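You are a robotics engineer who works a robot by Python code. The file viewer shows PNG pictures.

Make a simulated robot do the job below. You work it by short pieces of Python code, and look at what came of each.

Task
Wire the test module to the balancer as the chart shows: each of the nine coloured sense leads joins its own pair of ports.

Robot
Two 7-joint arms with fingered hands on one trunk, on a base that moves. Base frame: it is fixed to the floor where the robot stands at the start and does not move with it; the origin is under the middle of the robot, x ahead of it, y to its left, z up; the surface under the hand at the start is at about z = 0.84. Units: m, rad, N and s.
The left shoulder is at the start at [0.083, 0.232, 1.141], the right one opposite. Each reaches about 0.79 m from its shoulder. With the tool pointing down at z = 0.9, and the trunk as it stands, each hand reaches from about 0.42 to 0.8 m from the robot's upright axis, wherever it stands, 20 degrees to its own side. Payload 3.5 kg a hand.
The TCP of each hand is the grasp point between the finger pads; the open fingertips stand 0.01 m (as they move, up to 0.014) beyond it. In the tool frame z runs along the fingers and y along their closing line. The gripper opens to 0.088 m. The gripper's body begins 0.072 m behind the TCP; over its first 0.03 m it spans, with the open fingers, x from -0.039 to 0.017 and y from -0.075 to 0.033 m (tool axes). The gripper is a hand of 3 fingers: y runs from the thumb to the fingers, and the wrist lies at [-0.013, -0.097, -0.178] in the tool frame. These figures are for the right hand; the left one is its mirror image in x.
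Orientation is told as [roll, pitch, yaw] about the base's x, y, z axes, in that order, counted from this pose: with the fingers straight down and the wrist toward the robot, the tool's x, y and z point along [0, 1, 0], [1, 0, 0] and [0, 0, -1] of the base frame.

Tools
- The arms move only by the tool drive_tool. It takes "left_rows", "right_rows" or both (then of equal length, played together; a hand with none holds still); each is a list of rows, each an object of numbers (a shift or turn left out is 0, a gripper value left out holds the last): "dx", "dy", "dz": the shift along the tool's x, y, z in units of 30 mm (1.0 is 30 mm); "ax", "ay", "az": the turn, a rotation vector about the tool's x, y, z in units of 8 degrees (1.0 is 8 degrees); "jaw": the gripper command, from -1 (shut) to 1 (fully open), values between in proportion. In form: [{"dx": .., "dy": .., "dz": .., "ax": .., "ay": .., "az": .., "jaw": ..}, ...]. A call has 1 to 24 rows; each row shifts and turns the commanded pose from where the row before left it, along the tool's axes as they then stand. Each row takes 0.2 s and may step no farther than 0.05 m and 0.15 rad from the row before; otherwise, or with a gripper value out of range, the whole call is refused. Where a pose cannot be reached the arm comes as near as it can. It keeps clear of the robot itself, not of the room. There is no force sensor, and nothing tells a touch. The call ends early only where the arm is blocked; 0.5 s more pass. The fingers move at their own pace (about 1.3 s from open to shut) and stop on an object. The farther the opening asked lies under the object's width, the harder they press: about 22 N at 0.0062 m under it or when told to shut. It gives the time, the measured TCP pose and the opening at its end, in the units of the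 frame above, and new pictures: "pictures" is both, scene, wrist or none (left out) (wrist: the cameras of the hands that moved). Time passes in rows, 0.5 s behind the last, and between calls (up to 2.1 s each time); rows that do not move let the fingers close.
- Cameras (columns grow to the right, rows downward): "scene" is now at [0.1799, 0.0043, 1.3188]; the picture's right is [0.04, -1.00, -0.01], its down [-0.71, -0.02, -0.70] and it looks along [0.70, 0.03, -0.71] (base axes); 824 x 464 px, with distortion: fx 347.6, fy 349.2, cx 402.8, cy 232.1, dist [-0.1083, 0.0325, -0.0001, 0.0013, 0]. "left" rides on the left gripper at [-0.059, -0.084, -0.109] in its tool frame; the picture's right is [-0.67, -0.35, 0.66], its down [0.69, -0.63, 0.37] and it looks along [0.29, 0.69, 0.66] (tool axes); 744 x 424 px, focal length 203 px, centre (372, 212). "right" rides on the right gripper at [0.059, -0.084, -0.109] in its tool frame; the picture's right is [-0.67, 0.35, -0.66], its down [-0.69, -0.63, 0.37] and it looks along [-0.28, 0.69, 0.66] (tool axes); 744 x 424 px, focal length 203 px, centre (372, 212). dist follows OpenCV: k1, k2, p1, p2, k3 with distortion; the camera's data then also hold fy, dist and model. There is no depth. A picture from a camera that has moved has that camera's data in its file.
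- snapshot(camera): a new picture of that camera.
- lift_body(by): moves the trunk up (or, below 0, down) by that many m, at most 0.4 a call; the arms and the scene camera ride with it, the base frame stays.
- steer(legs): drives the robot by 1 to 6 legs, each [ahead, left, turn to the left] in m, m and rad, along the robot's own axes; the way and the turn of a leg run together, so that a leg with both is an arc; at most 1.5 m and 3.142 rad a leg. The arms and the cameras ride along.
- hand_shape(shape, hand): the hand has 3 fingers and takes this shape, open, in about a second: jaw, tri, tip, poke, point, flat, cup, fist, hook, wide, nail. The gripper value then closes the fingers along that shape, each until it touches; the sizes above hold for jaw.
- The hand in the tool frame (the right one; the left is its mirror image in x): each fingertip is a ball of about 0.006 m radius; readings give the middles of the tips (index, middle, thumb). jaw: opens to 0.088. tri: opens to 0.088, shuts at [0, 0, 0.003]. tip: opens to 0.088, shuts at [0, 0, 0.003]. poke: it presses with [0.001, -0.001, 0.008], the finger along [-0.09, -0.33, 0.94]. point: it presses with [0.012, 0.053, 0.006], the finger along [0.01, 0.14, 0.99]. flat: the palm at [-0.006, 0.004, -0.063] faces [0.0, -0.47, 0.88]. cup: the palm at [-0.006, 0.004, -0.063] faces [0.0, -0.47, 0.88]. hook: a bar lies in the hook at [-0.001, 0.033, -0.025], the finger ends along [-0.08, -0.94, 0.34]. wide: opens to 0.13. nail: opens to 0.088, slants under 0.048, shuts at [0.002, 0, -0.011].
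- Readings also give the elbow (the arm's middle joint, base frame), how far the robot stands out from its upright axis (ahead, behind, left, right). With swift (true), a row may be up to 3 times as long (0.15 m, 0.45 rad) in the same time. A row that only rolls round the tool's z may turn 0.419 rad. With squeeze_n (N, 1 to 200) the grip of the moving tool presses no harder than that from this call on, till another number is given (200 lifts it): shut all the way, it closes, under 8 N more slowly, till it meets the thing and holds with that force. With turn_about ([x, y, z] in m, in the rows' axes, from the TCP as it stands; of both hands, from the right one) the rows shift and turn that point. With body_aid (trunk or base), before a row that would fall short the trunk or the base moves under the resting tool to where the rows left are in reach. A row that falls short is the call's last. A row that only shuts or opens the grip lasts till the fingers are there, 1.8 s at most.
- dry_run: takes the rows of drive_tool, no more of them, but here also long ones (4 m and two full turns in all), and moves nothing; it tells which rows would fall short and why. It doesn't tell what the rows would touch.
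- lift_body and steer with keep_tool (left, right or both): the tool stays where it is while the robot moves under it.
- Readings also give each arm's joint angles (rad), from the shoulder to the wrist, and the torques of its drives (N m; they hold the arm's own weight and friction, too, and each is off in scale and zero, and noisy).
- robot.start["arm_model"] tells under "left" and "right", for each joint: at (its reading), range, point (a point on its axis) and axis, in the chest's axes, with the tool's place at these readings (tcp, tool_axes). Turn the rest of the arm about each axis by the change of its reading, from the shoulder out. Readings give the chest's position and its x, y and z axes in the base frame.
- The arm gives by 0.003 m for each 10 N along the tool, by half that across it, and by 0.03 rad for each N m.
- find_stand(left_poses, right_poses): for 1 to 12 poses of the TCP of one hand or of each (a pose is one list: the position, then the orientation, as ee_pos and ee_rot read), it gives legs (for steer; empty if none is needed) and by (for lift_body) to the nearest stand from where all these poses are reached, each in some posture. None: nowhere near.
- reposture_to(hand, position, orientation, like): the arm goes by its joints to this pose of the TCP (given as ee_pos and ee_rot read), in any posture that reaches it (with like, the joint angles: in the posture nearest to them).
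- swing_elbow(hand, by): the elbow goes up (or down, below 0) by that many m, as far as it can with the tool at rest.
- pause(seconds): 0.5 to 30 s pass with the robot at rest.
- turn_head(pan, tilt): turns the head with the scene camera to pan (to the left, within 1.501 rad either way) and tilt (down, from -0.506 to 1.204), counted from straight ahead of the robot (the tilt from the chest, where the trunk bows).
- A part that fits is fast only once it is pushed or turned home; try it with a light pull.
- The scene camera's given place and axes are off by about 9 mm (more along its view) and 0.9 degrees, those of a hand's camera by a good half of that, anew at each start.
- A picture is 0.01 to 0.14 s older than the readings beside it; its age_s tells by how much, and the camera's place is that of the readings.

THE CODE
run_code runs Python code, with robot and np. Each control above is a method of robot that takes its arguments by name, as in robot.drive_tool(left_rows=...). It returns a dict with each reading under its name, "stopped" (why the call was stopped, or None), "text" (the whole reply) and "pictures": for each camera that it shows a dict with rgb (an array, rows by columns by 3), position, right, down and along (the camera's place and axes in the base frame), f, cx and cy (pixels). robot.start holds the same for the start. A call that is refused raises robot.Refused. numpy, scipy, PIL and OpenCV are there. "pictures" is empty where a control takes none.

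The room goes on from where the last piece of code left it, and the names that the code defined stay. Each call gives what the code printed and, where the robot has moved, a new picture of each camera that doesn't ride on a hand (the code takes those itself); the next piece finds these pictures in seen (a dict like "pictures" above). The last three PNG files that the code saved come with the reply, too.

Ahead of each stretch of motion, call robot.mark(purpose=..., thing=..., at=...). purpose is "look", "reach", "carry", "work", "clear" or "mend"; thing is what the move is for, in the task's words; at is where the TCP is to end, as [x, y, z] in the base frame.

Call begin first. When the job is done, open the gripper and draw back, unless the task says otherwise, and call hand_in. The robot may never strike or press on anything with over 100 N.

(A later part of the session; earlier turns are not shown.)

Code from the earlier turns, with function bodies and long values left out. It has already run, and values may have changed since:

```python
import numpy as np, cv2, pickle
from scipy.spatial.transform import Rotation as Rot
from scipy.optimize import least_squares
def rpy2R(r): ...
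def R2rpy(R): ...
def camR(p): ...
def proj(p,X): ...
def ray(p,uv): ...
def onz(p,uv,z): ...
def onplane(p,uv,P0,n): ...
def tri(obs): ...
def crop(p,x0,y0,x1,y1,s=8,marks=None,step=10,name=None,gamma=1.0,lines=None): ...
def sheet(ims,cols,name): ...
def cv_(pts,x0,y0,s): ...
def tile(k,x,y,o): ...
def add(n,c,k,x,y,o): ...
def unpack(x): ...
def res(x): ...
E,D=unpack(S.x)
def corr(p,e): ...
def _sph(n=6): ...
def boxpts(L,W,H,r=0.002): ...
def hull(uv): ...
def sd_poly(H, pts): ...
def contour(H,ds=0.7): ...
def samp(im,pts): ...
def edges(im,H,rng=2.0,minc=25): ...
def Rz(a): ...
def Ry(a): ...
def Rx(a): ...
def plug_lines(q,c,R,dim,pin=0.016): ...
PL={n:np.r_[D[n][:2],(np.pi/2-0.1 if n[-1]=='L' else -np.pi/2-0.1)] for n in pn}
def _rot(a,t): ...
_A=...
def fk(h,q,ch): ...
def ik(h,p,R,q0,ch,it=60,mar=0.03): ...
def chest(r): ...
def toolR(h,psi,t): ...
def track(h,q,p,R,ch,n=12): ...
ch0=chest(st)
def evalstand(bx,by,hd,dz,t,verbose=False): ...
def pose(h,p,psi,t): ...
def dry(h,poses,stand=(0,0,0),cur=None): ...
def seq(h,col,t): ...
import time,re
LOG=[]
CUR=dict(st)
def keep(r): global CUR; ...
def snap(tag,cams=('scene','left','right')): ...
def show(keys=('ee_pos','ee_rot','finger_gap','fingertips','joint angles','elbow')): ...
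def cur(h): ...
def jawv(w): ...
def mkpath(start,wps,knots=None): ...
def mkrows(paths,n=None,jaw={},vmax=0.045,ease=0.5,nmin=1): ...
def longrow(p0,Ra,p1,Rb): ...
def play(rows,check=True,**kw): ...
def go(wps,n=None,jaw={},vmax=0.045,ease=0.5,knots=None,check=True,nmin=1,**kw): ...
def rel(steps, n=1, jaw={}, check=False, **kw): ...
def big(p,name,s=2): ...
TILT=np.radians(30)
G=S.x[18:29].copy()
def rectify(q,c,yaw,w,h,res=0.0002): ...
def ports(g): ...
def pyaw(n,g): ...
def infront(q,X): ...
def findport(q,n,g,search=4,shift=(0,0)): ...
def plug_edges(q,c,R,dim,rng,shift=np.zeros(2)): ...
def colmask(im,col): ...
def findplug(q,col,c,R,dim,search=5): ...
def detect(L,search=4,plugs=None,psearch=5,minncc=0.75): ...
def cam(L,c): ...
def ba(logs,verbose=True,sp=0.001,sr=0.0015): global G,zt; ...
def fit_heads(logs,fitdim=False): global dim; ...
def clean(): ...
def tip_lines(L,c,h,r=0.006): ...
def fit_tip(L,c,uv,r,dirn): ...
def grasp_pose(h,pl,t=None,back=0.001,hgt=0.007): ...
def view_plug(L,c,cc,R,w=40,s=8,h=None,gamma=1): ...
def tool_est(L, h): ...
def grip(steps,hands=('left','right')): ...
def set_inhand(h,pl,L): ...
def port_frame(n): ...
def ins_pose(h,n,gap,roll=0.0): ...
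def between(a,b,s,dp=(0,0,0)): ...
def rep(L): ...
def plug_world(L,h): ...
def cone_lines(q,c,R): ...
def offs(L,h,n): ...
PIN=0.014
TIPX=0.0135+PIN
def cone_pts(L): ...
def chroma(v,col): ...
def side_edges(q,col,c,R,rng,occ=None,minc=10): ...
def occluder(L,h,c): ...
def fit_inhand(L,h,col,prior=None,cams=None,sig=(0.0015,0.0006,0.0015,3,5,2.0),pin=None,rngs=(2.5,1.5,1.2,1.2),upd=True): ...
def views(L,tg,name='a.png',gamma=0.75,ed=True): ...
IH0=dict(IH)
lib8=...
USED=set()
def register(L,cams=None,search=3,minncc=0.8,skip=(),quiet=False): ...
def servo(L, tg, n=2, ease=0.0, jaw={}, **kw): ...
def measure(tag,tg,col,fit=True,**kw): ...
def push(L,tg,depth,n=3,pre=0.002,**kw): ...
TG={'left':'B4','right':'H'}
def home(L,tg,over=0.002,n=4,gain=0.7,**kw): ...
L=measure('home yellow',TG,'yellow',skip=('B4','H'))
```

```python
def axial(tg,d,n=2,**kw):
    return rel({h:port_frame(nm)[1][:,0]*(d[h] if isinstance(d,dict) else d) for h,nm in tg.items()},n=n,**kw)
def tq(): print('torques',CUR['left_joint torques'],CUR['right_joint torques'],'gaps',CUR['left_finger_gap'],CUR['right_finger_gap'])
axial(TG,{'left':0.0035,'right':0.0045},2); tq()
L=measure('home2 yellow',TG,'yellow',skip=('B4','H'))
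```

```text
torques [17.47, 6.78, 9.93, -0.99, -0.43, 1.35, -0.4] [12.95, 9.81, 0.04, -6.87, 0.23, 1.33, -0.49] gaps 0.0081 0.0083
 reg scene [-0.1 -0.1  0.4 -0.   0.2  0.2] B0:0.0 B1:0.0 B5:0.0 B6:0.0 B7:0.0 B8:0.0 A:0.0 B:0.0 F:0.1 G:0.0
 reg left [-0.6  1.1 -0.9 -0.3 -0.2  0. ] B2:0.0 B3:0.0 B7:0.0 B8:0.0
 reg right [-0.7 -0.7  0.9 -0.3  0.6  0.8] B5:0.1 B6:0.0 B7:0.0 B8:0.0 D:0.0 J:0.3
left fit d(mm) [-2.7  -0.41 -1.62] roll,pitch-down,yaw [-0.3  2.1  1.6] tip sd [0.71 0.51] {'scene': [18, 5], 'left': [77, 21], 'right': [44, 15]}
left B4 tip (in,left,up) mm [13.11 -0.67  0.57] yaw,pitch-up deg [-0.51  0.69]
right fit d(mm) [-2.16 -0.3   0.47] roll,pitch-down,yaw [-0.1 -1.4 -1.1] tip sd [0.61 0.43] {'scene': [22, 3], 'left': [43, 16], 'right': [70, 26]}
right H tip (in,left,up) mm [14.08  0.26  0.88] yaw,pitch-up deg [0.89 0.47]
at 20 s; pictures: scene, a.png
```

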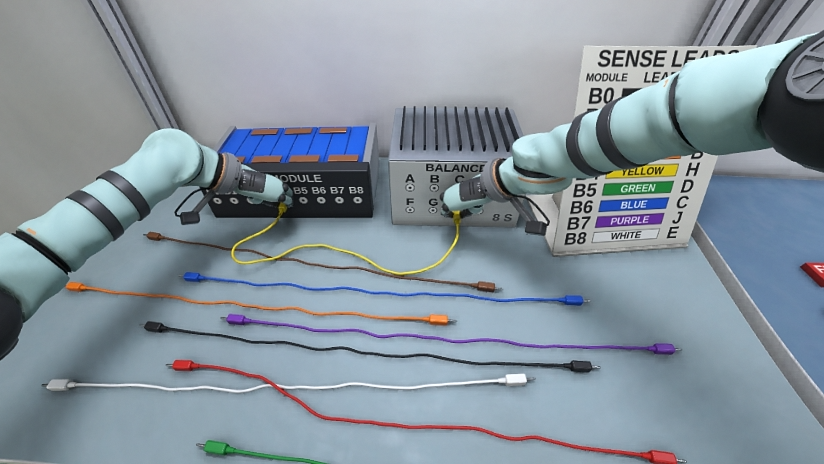

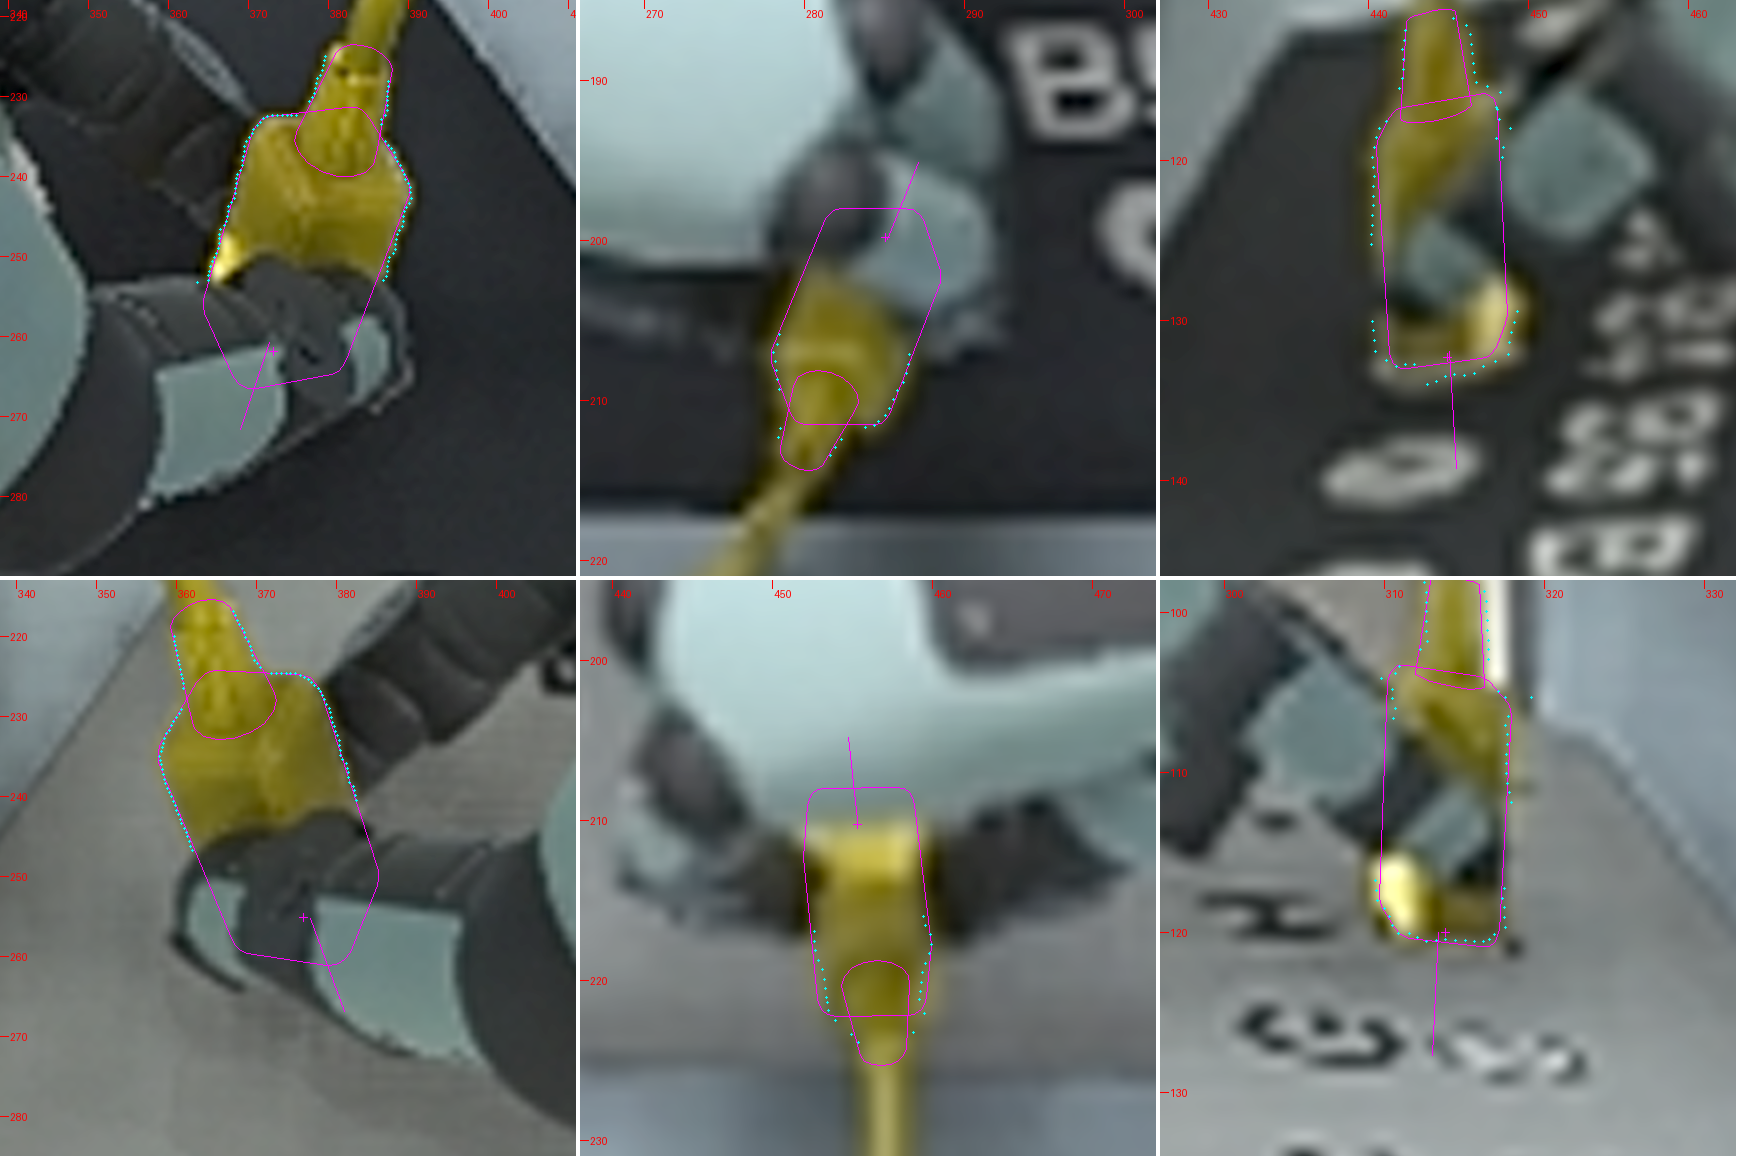

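```python
def force(h,rd,rd0,nm):
    pp,RR,pts,axs=fk(h,rd[h+'_joint angles'],chest(rd)); J=np.cross(axs,pp-pts)
    w=1/np.array([1.2,1.0,0.7,0.7,0.12,0.12,0.08]); dt=np.array(rd[h+'_joint torques'])-rd0[h+'_joint torques']
    F=np.linalg.lstsq(np.vstack([J*w[:,None],np.eye(3)/10]),np.r_[dt*w,0,0,0],rcond=None)[0]; return port_frame(nm)[1].T@F
for L_ in LOG[-4:]:
    print(L_['tag'],[np.round(force(h,L_['rd'],LOG[-4]['rd'],TG[h]),1) for h in TG],[np.round(port_frame(TG[h])[1].T@(np.array(L_['rd'][h+'_ee_pos'])-port_frame(TG[h])[0])*1000,1) for h in TG])
```

```text
near yellow [array([0., 0., 0.]), array([0., 0., 0.])] [array([-31.6,  -0.5,   3.1]), array([-30.8,  -0.4,   5. ])]
in4 yellow [array([ 2.8, -0.1, -0.9]), array([ 2. , -1. , -0.2])] [array([-25.4,   0.6,   2.8]), array([-25.2,  -1.6,   4.3])]
home yellow [array([ 5.5,  0.4, -0.1]), array([ 6.4, -2.1,  0.7])] [array([-14.2,   0. ,   3.4]), array([-16.7,  -1.2,   4.1])]
home2 yellow [array([9.5, 1.5, 2. ]), array([ 9.5, -3.2,  2.1])] [array([-14.3,  -1.2,   3.3]), array([-12.9,  -0.5,   4.6])]
at 20 s; pictures: none, as the robot has not moved
```

```python
def frep(TG,rd0):
    for h in TG: print(h,'F',np.round(force(h,CUR,rd0,TG[h]),1),'tcp',np.round(port_frame(TG[h])[1].T@(np.array(CUR[h+'_ee_pos'])-port_frame(TG[h])[0])*1000,1),'gap',CUR[h+'_finger_gap'])
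RD0=LOG[-4]['rd']
axial(TG,0.003,1); frep(TG,RD0)
L=measure('home3 yellow',TG,'yellow',skip=('B4','H'))
```

```text
left F [11.3  1.4  2.9] tcp [-13.6  -0.6   4.4] gap 0.0082
right F [13.9 -0.9  1.8] tcp [-12.3   0.1   3.8] gap 0.0084
 reg scene [-0.2 -0.1  0.5  0.   0.1 -0. ] B0:0.0 B1:0.0 B5:0.0 B6:0.0 B7:0.0 B8:0.0 A:0.0 B:0.0
 reg left [-0.1  0.7  0.1 -0.2  0.9  0.8] B2:0.1 B3:0.1 B7:0.1 B8:0.1
 reg right [-0.1 -0.5  0.2 -0.8  1.6  1.5] B5:0.1 B6:0.1 B7:0.1 B8:0.1 D:0.4 J:0.1
left fit d(mm) [-3.18 -0.35 -1.83] roll,pitch-down,yaw [-0.8  2.7  0.6] tip sd [0.7 0.5] {'scene': [18, 4], 'left': [79, 21], 'right': [46, 15]}
left B4 tip (in,left,up) mm [13.5  -1.38  0.03] yaw,pitch-up deg [-1.68 -0.07]
right fit d(mm) [-3.2  -0.46  0.2 ] roll,pitch-down,yaw [ 0.1 -1.2 -0.9] tip sd [0.6  0.42] {'scene': [24, 3], 'left': [43, 16], 'right': [72, 26]}
right H tip (in,left,up) mm [13.71  0.45  0.67] yaw,pitch-up deg [1.16 0.17]
at 21 s; pictures: scene, a.png
```

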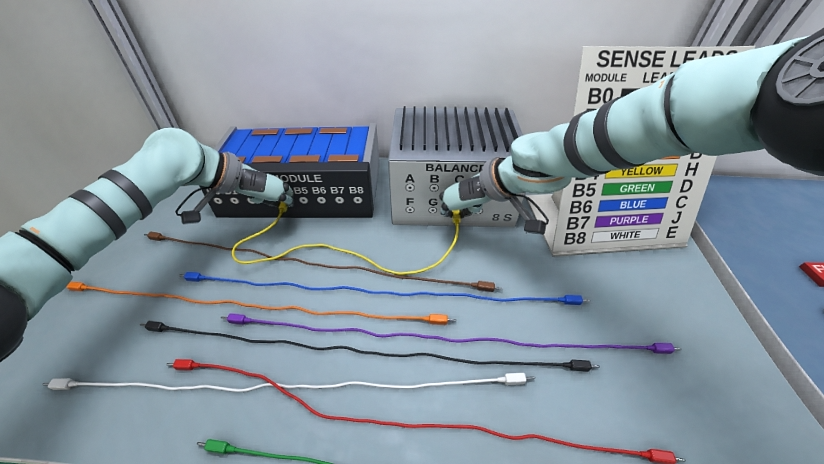

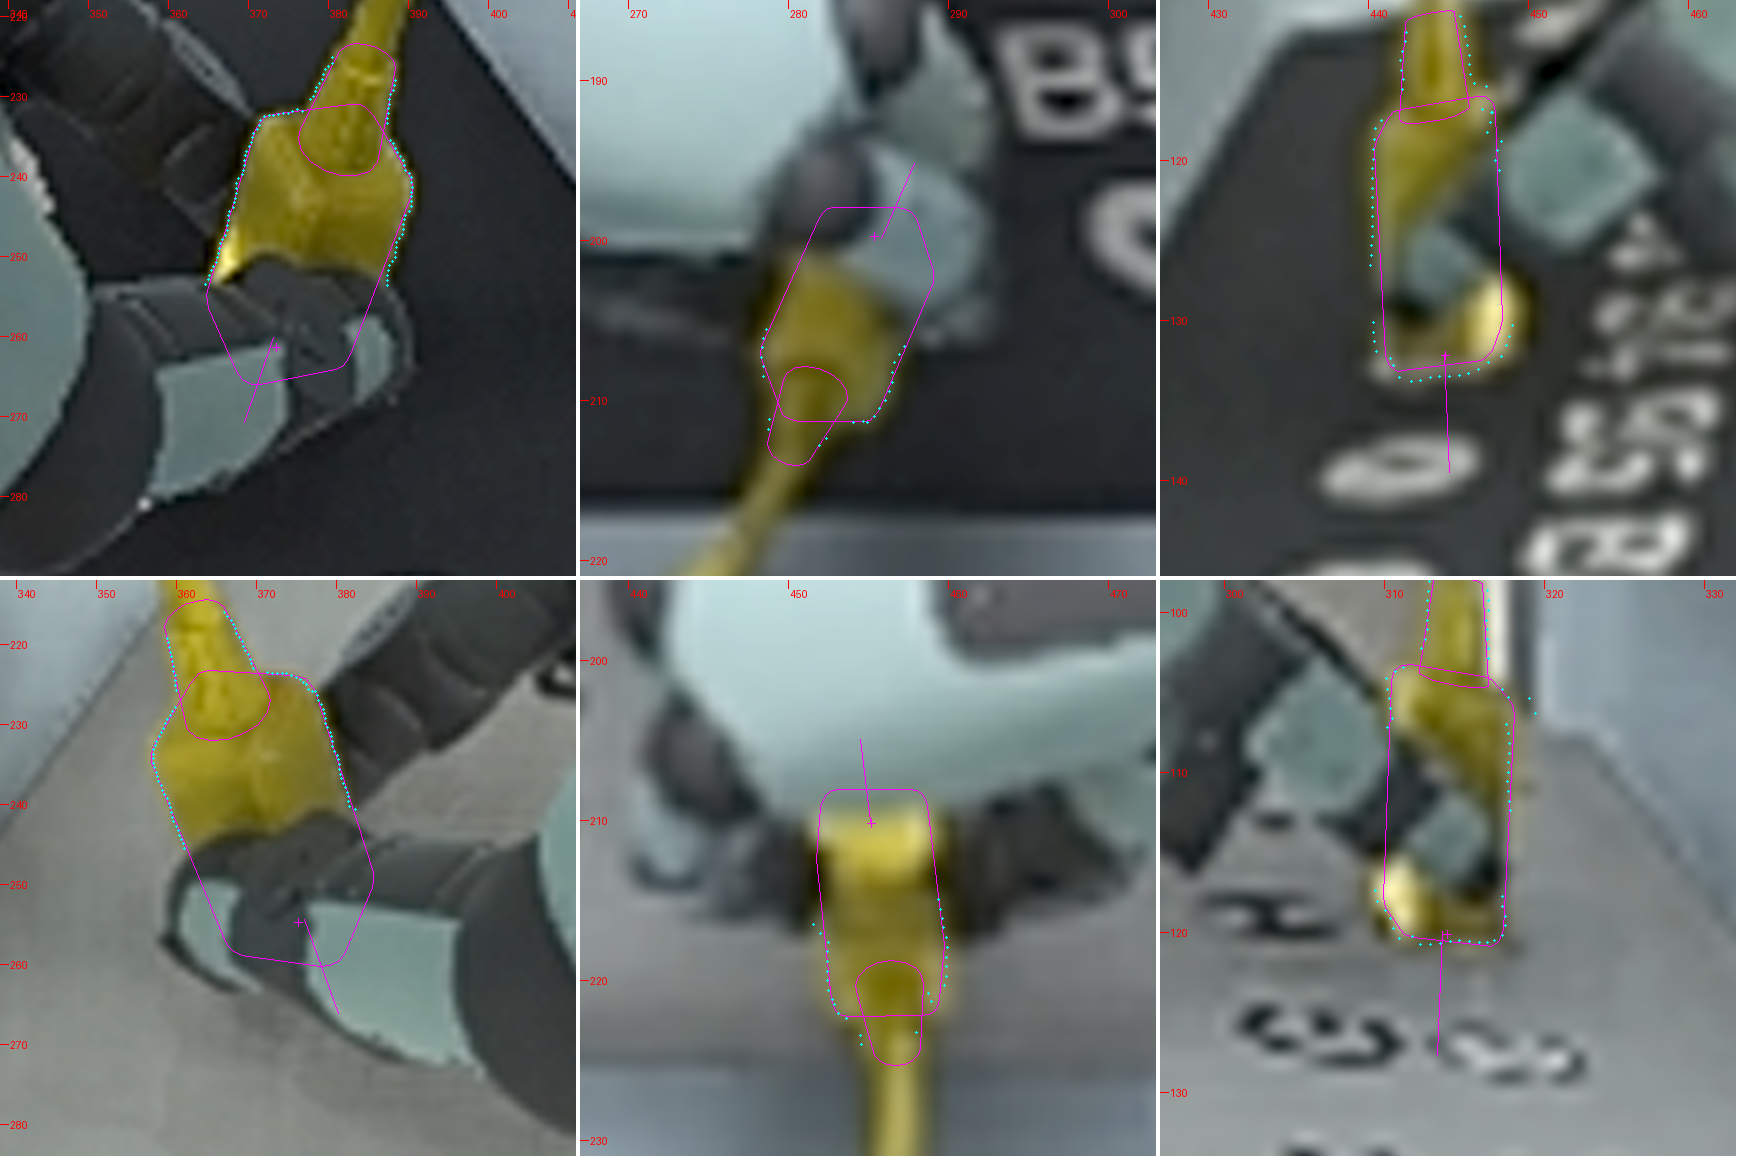

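```python
robot.mark(purpose='work',thing='light pull on the yellow plugs',at=[float(v) for v in cur('left')[0]])
axial(TG,{'left':-0.013,'right':-0.014},3); frep(TG,RD0)
L=measure('pull yellow',TG,'yellow',skip=('B4','H'))
```

```text
left F [-1.9 -0.6 -1.8] tcp [-16.3   0.1   3.1] gap 0.0078
right F [-4.2 -2.   0.2] tcp [-16.2  -0.9   2.9] gap 0.0081
 reg scene [-0.  -0.1  0.2 -0.   0.1 -0. ] B0:0.0 B1:0.0 B5:0.1 B6:0.0 B7:0.0 B8:0.0 A:0.0 B:0.0 F:0.0
 reg left [-0.1 -0.1  0.2  0.3  0.9  0.9] B2:0.1 B3:0.0 B7:0.1 B8:0.1
 reg right [-0.9 -0.7  1.  -0.   0.5  0.6] B5:0.1 B6:0.0 B7:0.1 B8:0.1 D:0.2 J:0.0
left fit d(mm) [-0.08 -0.01 -0.6 ] roll,pitch-down,yaw [-0.7  1.3  0.7] tip sd [0.71 0.52] {'scene': [13, 5], 'left': [73, 21], 'right': [41, 15]}
left B4 tip (in,left,up) mm [13.12 -0.75  0.74] yaw,pitch-up deg [-1.22  1.55]
right fit d(mm) [ 0.61 -0.03  1.4 ] roll,pitch-down,yaw [-1.6 -2.9  1.3] tip sd [0.55 0.38] {'scene': [17, 4], 'left': [42, 17], 'right': [66, 24]}
right H tip (in,left,up) mm [13.57  1.28  0.65] yaw,pitch-up deg [2.99 2.11]
at 22 s; pictures: scene, a.png
```

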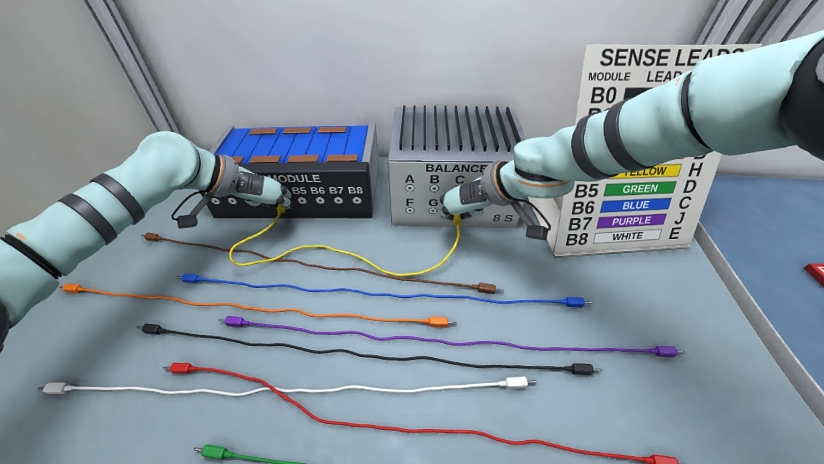

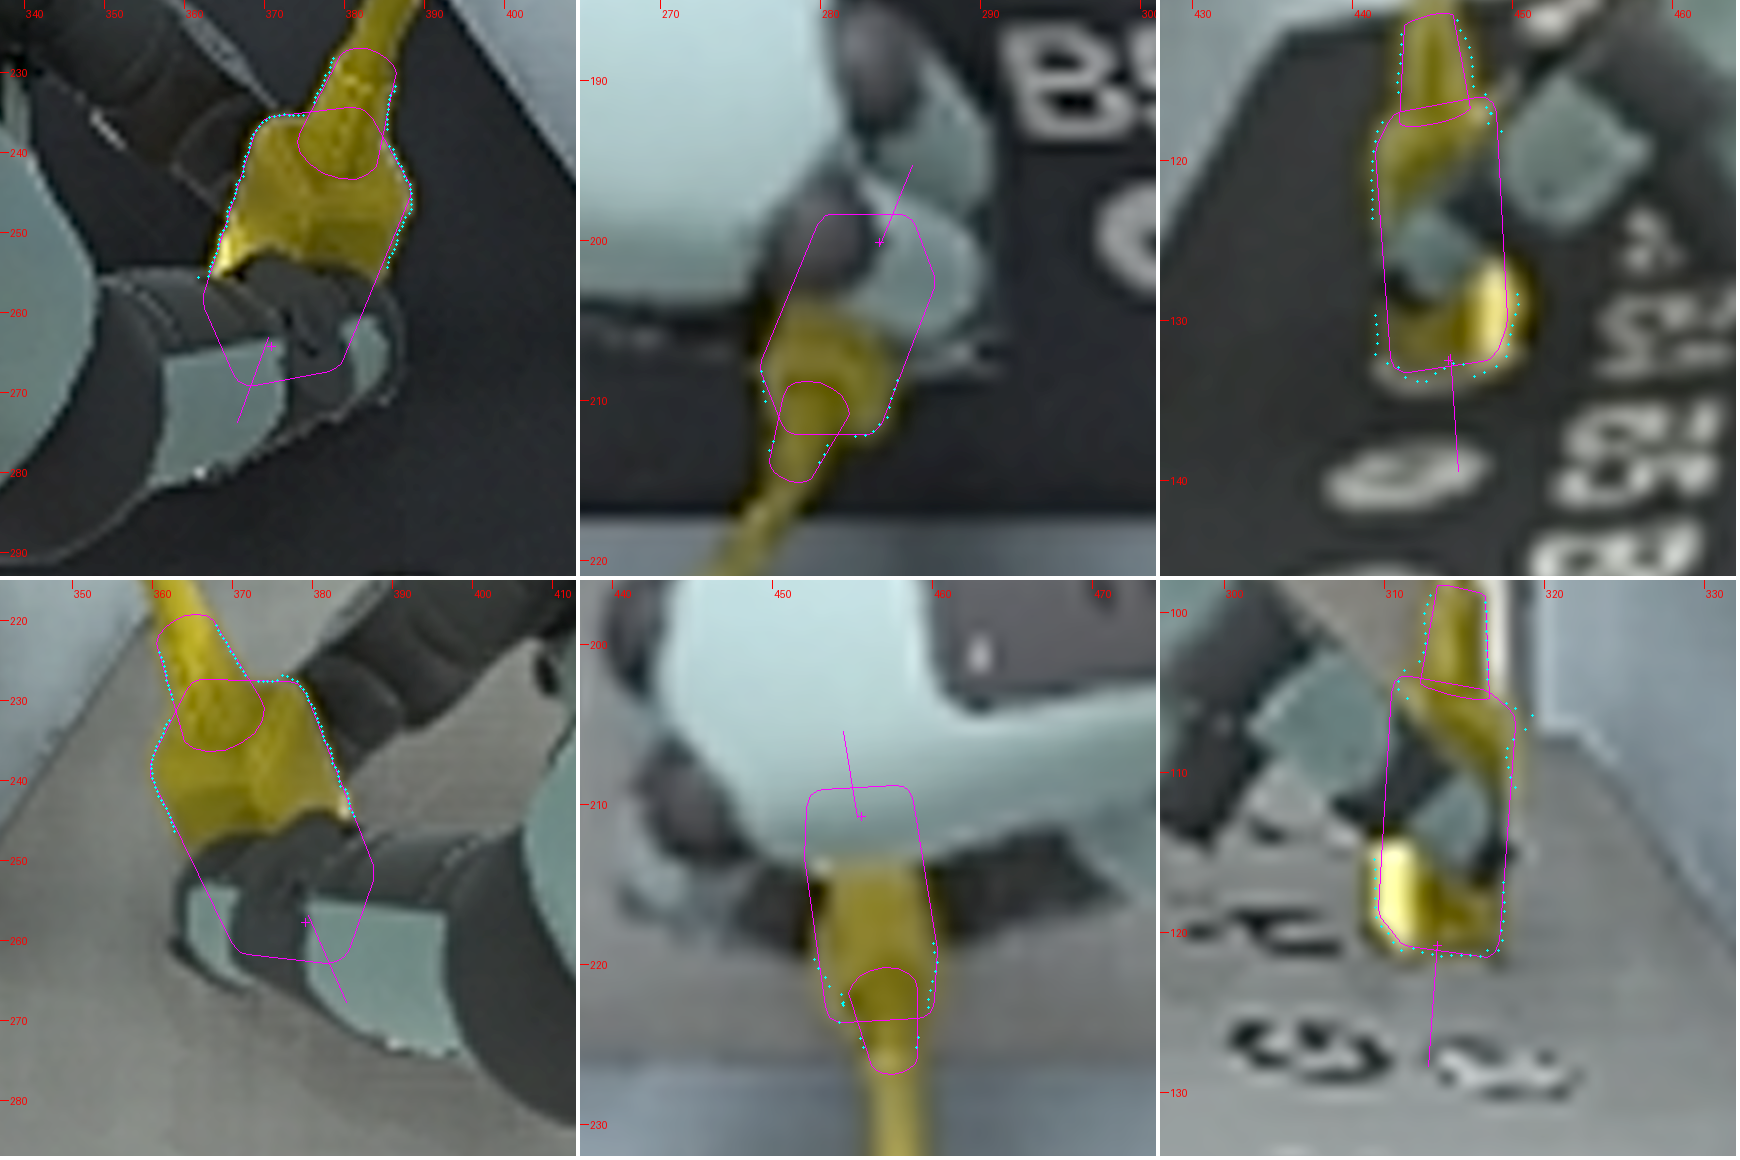

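```python
def manifold(h,p,R,ch,N=60,seed=0):
    rs=np.random.RandomState(seed); rg=_A[h]['rg']; sols=[]
    for i in range(N):
        q0=rg[:,0]+(rg[:,1]-rg[:,0])*rs.rand(7); q0[0]=rs.uniform(0,2.3);q0[1]=rs.uniform(0.2,1.8);q0[2]=rs.uniform(-2.4,0)
        q,e=ik(h,p,R,q0,ch,it=60)
        if e<3e-4: sols.append(np.r_[q,fk(h,q,ch)[2][3]])
    return np.array(sorted(sols,key=lambda s:(np.sign(s[5]),s[-1])))
ch=chest(CUR)
for n in['blackR','purpleR','whiteR']:
    g=grasp_pose('right',PL[n]); M=manifold('right',g[0]+[0,0,0.04],g[1],ch,50); print(n);print(M[::2].round(2))
M=manifold('right',*cur('right'),ch,50);print('now',CUR['right_joint angles']);print(M[::3].round(2))
```

```text
blackR
[[ 0.23 -0.31 -0.27  2.47  1.41  2.24  1.9   0.21 -0.09  0.83]]
purpleR
[[ 0.27  0.4   0.07  2.46  2.    2.53  2.03  0.22 -0.3   0.84]]
whiteR
[[ 0.13 -0.34 -0.63  2.4  -0.22 -2.26  0.46  0.18 -0.07  0.84]
 [ 0.32 -0.12 -0.67  2.41  1.02  2.79  1.73  0.23 -0.13  0.82]
 [ 1.65  0.68 -1.62  2.45  2.83  2.74 -2.53  0.47 -0.28  1.13]
 [ 2.65  0.14 -2.38  2.42 -2.28  1.11 -1.03  0.39 -0.06  1.34]]
now [2.126, 0.595, -2.475, 1.393, -2.213, -0.337, -2.489]
[[ 1.    0.31 -0.25  1.37  1.35 -1.6  -0.74  0.42 -0.25  0.94]
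 [ 1.29  0.74 -1.    1.38  1.67 -0.98 -0.71  0.44 -0.33  1.05]
 [ 1.72  0.82 -1.73  1.39  2.11 -0.46 -0.95  0.46 -0.32  1.16]
 [ 2.03  0.68 -2.3   1.38 -2.8  -0.26 -2.07  0.47 -0.26  1.22]
 [ 2.12  0.58 -2.49  1.38 -2.19 -0.35 -2.49  0.47 -0.23  1.24]
 [ 0.99  0.28 -0.21  1.37 -2.79  1.63  1.41  0.42 -0.24  0.94]
 [ 1.23  0.7  -0.9   1.38 -2.08  1.06  1.87  0.44 -0.32  1.03]
 [ 1.48  0.81 -1.33  1.39 -1.7   0.73  2.    0.45 -0.33  1.1 ]
 [ 1.81  0.8  -1.88  1.39 -1.03  0.37  1.85  0.46 -0.31  1.18]
 [ 1.98  0.72 -2.2   1.38 -0.15  0.26  1.23  0.46 -0.27  1.21]
 [ 2.11  0.6  -2.46  1.38  0.7   0.33  0.53  0.47 -0.24  1.24]]
at 22 s; pictures: none, as the robot has not moved
```

```python
def ikm(h,p,R,q0,ch,it=40):
    # IK with null-space pull away from the joint limits; returns worst margin (rad)
    q=np.array(q0,float); rg=_A[h]['rg']
    for k in range(it):
        pp,RR,pts,axs=fk(h,q,ch); e=np.r_[p-pp,0.2*Rot.from_matrix(R@RR.T).as_rotvec()]
        J=np.vstack([np.cross(axs,pp-pts).T,0.2*axs.T]); Ji=J.T@np.linalg.inv(J@J.T+1e-4*np.eye(6))
        g=np.exp(np.clip(-(q-rg[:,0])/0.15,-20,3))-np.exp(np.clip(-(rg[:,1]-q)/0.15,-20,3))
        n=(np.eye(7)-Ji@J)@g; n*=min(0.5,0.1/max(1e-9,abs(n).max()))*(k<it-4)
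        dq=Ji@e; dq*=min(1,0.3/max(1e-9,abs(dq).max())); q=q+dq+n
    m=np.minimum(q-rg[:,0],rg[:,1]-q); return q,(m.min() if np.linalg.norm(e)<1e-3 else -1),m.argmin()+1
SEED={'left':([0.908,1.459,-1.012,1.6,0.979,-0.995,0.815],[1.107,1.122,-0.88,1.408,2.122,-1.012,-1.169]),'right':([1.861,0.545,-1.941,1.499,-2.597,1.496,-2.232],[2.073,0.738,-2.302,1.569,-2.232,-0.126,-2.698])}
def chs(bx,by,hd,dz=0): return (Rz(hd)@(ch0[0]+[0.003,0,0])+[bx,by,dz],Rz(hd)@ch0[1])
def pickm(col,stand):
    o=[]
    for h,s in(('left','L'),('right','R')):
        g=grasp_pose(h,PL[col+s]); best=(-2,0)
        for sd in ([SEED[h][0]]+([np.array(SEED['left'][0])*[1,1,1,1,-1,-1,-1]] if h=='right' else [])):
            q,m,j=ikm(h,g[0]+[0,0,0.05],g[1],sd,chs(*stand),25); best=max(best,(round(m,2),int(j)))
        o.append(best)
    return o
def portm(n,stand):
    h='left' if len(n)==2 else 'right'; c,Rn=port_frame(n); q,m,j=ikm(h,c-Rn[:,0]*0.005,toolR(h,pyaw(n,G),TILT),SEED[h][1],chs(*stand),20); return round(q[3],2) if m>-1 else -1
t0=time.time()
for stand in[(0.12,0.0585,-0.1),(0.09,0.06,-0.2),(0.08,0.1,-0.3),(0.06,0.1,-0.3),(0.08,0.04,-0.3),(0.06,0.14,-0.4),(0.09,0.1,-0.2)]:
    print(stand,{n:portm(n,stand) for n in('B0','B1','B4','B8','F','A','J','E')})
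    print('   ',{c:[(float(a),b) for a,b in pickm(c,stand)] for c in('black','brown','orange','blue','purple','white')})
print(time.time()-t0)
```

```text
(0.12, 0.0585, -0.1) {'B0': np.float64(0.63), 'B1': np.float64(0.82), 'B4': np.float64(1.11), 'B8': np.float64(1.2), 'F': np.float64(1.16), 'A': np.float64(1.2), 'J': np.float64(1.33), 'E': np.float64(1.38)}
    {'black': [(0.13, 4), (0.05, 4)], 'brown': [(1.12, 4), (0.47, 5)], 'orange': [(0.76, 2), (0.51, 5)], 'blue': [(0.47, 4), (0.23, 5)], 'purple': [(0.12, 4), (0.06, 4)], 'white': [(0.06, 4), (0.11, 4)]}
(0.09, 0.06, -0.2) {'B0': np.float64(0.4), 'B1': np.float64(0.68), 'B4': np.float64(1.04), 'B8': np.float64(1.16), 'F': np.float64(0.64), 'A': np.float64(0.72), 'J': np.float64(0.93), 'E': np.float64(1.0)}
    {'black': [(0.18, 4), (0.22, 6)], 'brown': [(1.09, 2), (0.51, 5)], 'orange': [(0.69, 2), (0.52, 5)], 'blue': [(0.51, 4), (0.48, 6)], 'purple': [(0.15, 4), (0.24, 4)], 'white': [(0.11, 4), (0.25, 4)]}
(0.08, 0.1, -0.3) {'B0': np.float64(0.74), 'B1': np.float64(0.89), 'B4': np.float64(1.14), 'B8': np.float64(1.2), 'F': -1, 'A': -1, 'J': np.float64(0.41), 'E': np.float64(0.54)}
    {'black': [(0.11, 4), (0.3, 4)], 'brown': [(0.98, 2), (0.52, 5)], 'orange': [(0.56, 2), (0.51, 5)], 'blue': [(0.45, 4), (0.73, 4)], 'purple': [(0.13, 4), (0.39, 4)], 'white': [(0.01, 4), (0.3, 4)]}
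(0.06, 0.1, -0.3) {'B0': np.float64(0.41), 'B1': np.float64(0.67), 'B4': np.float64(0.98), 'B8': np.float64(1.06), 'F': -1, 'A': -1, 'J': -1, 'E': -1}
    {'black': [(0.18, 4), (0.37, 6)], 'brown': [(1.05, 2), (0.61, 6)], 'orange': [(0.63, 2), (0.52, 5)], 'blue': [(0.53, 4), (0.83, 4)], 'purple': [(0.2, 4), (0.46, 4)], 'white': [(0.07, 4), (0.36, 4)]}
(0.08, 0.04, -0.3) {'B0': np.float64(0.2), 'B1': np.float64(0.65), 'B4': np.float64(1.07), 'B8': np.float64(1.25), 'F': -1, 'A': -1, 'J': np.float64(0.46), 'E': np.float64(0.65)}
    {'black': [(0.19, 4), (0.35, 5)], 'brown': [(0.94, 2), (0.54, 5)], 'orange': [(0.57, 2), (0.43, 2)], 'blue': [(0.5, 4), (0.64, 6)], 'purple': [(0.1, 4), (0.34, 4)], 'white': [(0.16, 2), (0.4, 5)]}
(0.06, 0.14, -0.4) {'B0': np.float64(0.81), 'B1': np.float64(0.94), 'B4': np.float64(1.15), 'B8': np.float64(1.17), 'F': -1, 'A': -1, 'J': -1, 'E': -1}
    {'black': [(0.09, 4), (0.47, 4)], 'brown': [(0.91, 2), (0.65, 2)], 'orange': [(0.49, 2), (0.55, 6)], 'blue': [(0.45, 4), (0.95, 4)], 'purple': [(0.15, 4), (0.61, 4)], 'white': [(-0.05, 4), (0.41, 4)]}
(0.09, 0.1, -0.2) {'B0': np.float64(0.67), 'B1': np.float64(0.83), 'B4': np.float64(1.07), 'B8': np.float64(1.11), 'F': np.float64(0.73), 'A': np.float64(0.8), 'J': np.float64(0.9), 'E': np.float64(0.95)}
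    {'black': [(0.13, 4), (0.2, 6)], 'brown': [(1.1, 4), (0.48, 5)], 'orange': [(0.69, 2), (0.5, 5)], 'blue': [(0.49, 4), (0.58, 4)], 'purple': [(0.17, 4), (0.28, 4)], 'white': [(0.01, 4), (0.18, 4)]}
5.072982549667358
at 22 s; pictures: none, as the robot has not moved
```

```python
USED|={'B4','H'}; DONE=['yellow']
def hover_pose(h,pl,up=0.055,t=None):
    g=grasp_pose(h,pl,t); return g[0]+[0,0,up],g[1]
def base_now():
    c,R=chest(CUR); hd=np.arctan2(-R[0,1],R[1,1]); return np.array([CUR['robot x, y, heading'][0],CUR['robot x, y, heading'][1],hd])
def before_steer(pose,leg):
    # the pose to take now so that the hand is at 'pose' after the leg (small turn)
    b=base_now(); b2=np.r_[b[:2]+(Rz(b[2]+leg[2]/2)@[leg[0],leg[1],0])[:2],0]; Rd=Rz(-leg[2])
    return np.r_[b[:2],0]+Rd@(pose[0]-b2),Rd@pose[1]
def release(TG,unload=0.0025,w=0.022):
    rows={}
    for h,nm in TG.items():
        v=cur(h)[1].T@port_frame(nm)[1][:,0]*unload/0.03
        rows[h+'_rows']=[dict(dx=float(v[0]),dy=float(v[1]),dz=float(v[2])),dict(jaw=jawv(w))]
    return rows
def leave_to(TG,targets,unload=0.0025,mid=0.07,dry=False):
    pre=release(TG,unload); paths={}
    for h,nm in TG.items():
        p,R=cur(h); p=p+port_frame(nm)[1][:,0]*0.0; a=(p-R[:,2]*0.045+[0,0,0.012],R); b=targets[h]
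        m=between(a,b,0.45); m=(np.r_[m[0][:2],max(a[0][2],b[0][2])+mid*0.5],m[1])
        paths[h]=mkpath((p,R),[a,m,b],[0,0.16,0.55,1])
    rows=mkrows(paths,ease=0.5)
    for k in rows: rows[k][4]['jaw']=jawv(0.034); rows[k]=pre[k]+rows[k]
    if dry: print(len(rows['left_rows']),robot.dry_run(**{k:v[:24] for k,v in rows.items()})['text'].split('\n')[:2]); return
    play(rows)
    for h in TG: print(h,'err',np.round(1000*(cur(h)[0]-targets[h][0]),1))
leg=[-0.07,0,0]
T={h:before_steer(hover_pose(h,PL['black'+s],0.07),leg) for h,s in(('left','L'),('right','R'))}
leave_to(TG,T,dry=True)
robot.mark(purpose='clear',thing='yellow sense lead',at=[float(v) for v in T['left'][0]])
leave_to(TG,T)
robot.mark(purpose='reach',thing='black sense lead, both plugs',at=[float(v) for v in grasp_pose('left',PL['blackL'])[0]])
keep(robot.steer(legs=[leg])); STAND=2; show()
pics=snap('hover black'); L=LOG[-1]; big(pics['left'],'left.png');big(pics['right'],'right.png'); crop(pics['scene'],200,130,520,300,5,name='a.png',step=20)
```

```text
20 ['every row is in reach', 'left fingertips at the last pose, as now bent (base frame): [[0.661, 0.424, 0.915], [0.647, 0.407, 0.964], [0.642, 0.427, 0.917]]']
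left err [ 0.1  0.3 -3.2]
right err [-0.3  0.2  0.5]
left {'ee_pos': [0.5807, 0.432, 0.9189], 'ee_rot': [0.525, -0.003, -0.158], 'finger_gap': 0.0302, 'fingertips': [[0.001, 0.0233, 0.0044], [0.0065, -0.0029, -0.0405], [0.0015, -0.0229, 0.0023]], 'joint angles': [1.005, 1.628, -1.009, 2.162, 1.126, -1.456, 1.255], 'elbow': [0.2776, 0.5675, 1.1552]}
right {'ee_pos': [0.4783, -0.1989, 0.9203], 'ee_rot': [-0.526, 0.003, -0.159], 'finger_gap': 0.0325, 'fingertips': [[0.0002, 0.0233, 0.0024], [-0.0077, -0.0031, -0.0392], [-0.0006, -0.0244, 0.0038]], 'joint angles': [2.29, 0.876, -2.295, 2.29, -2.545, 1.552, -1.785], 'elbow': [0.3439, -0.2878, 1.3029]}
t 28.8 [0.0545, 0.0657, -0.101] [0.0764, 0.0643, 1.1214] [0.532, 0.255, 0.596, 0.392]
at 29 s; pictures: scene, left.png, right.png, a.png
```

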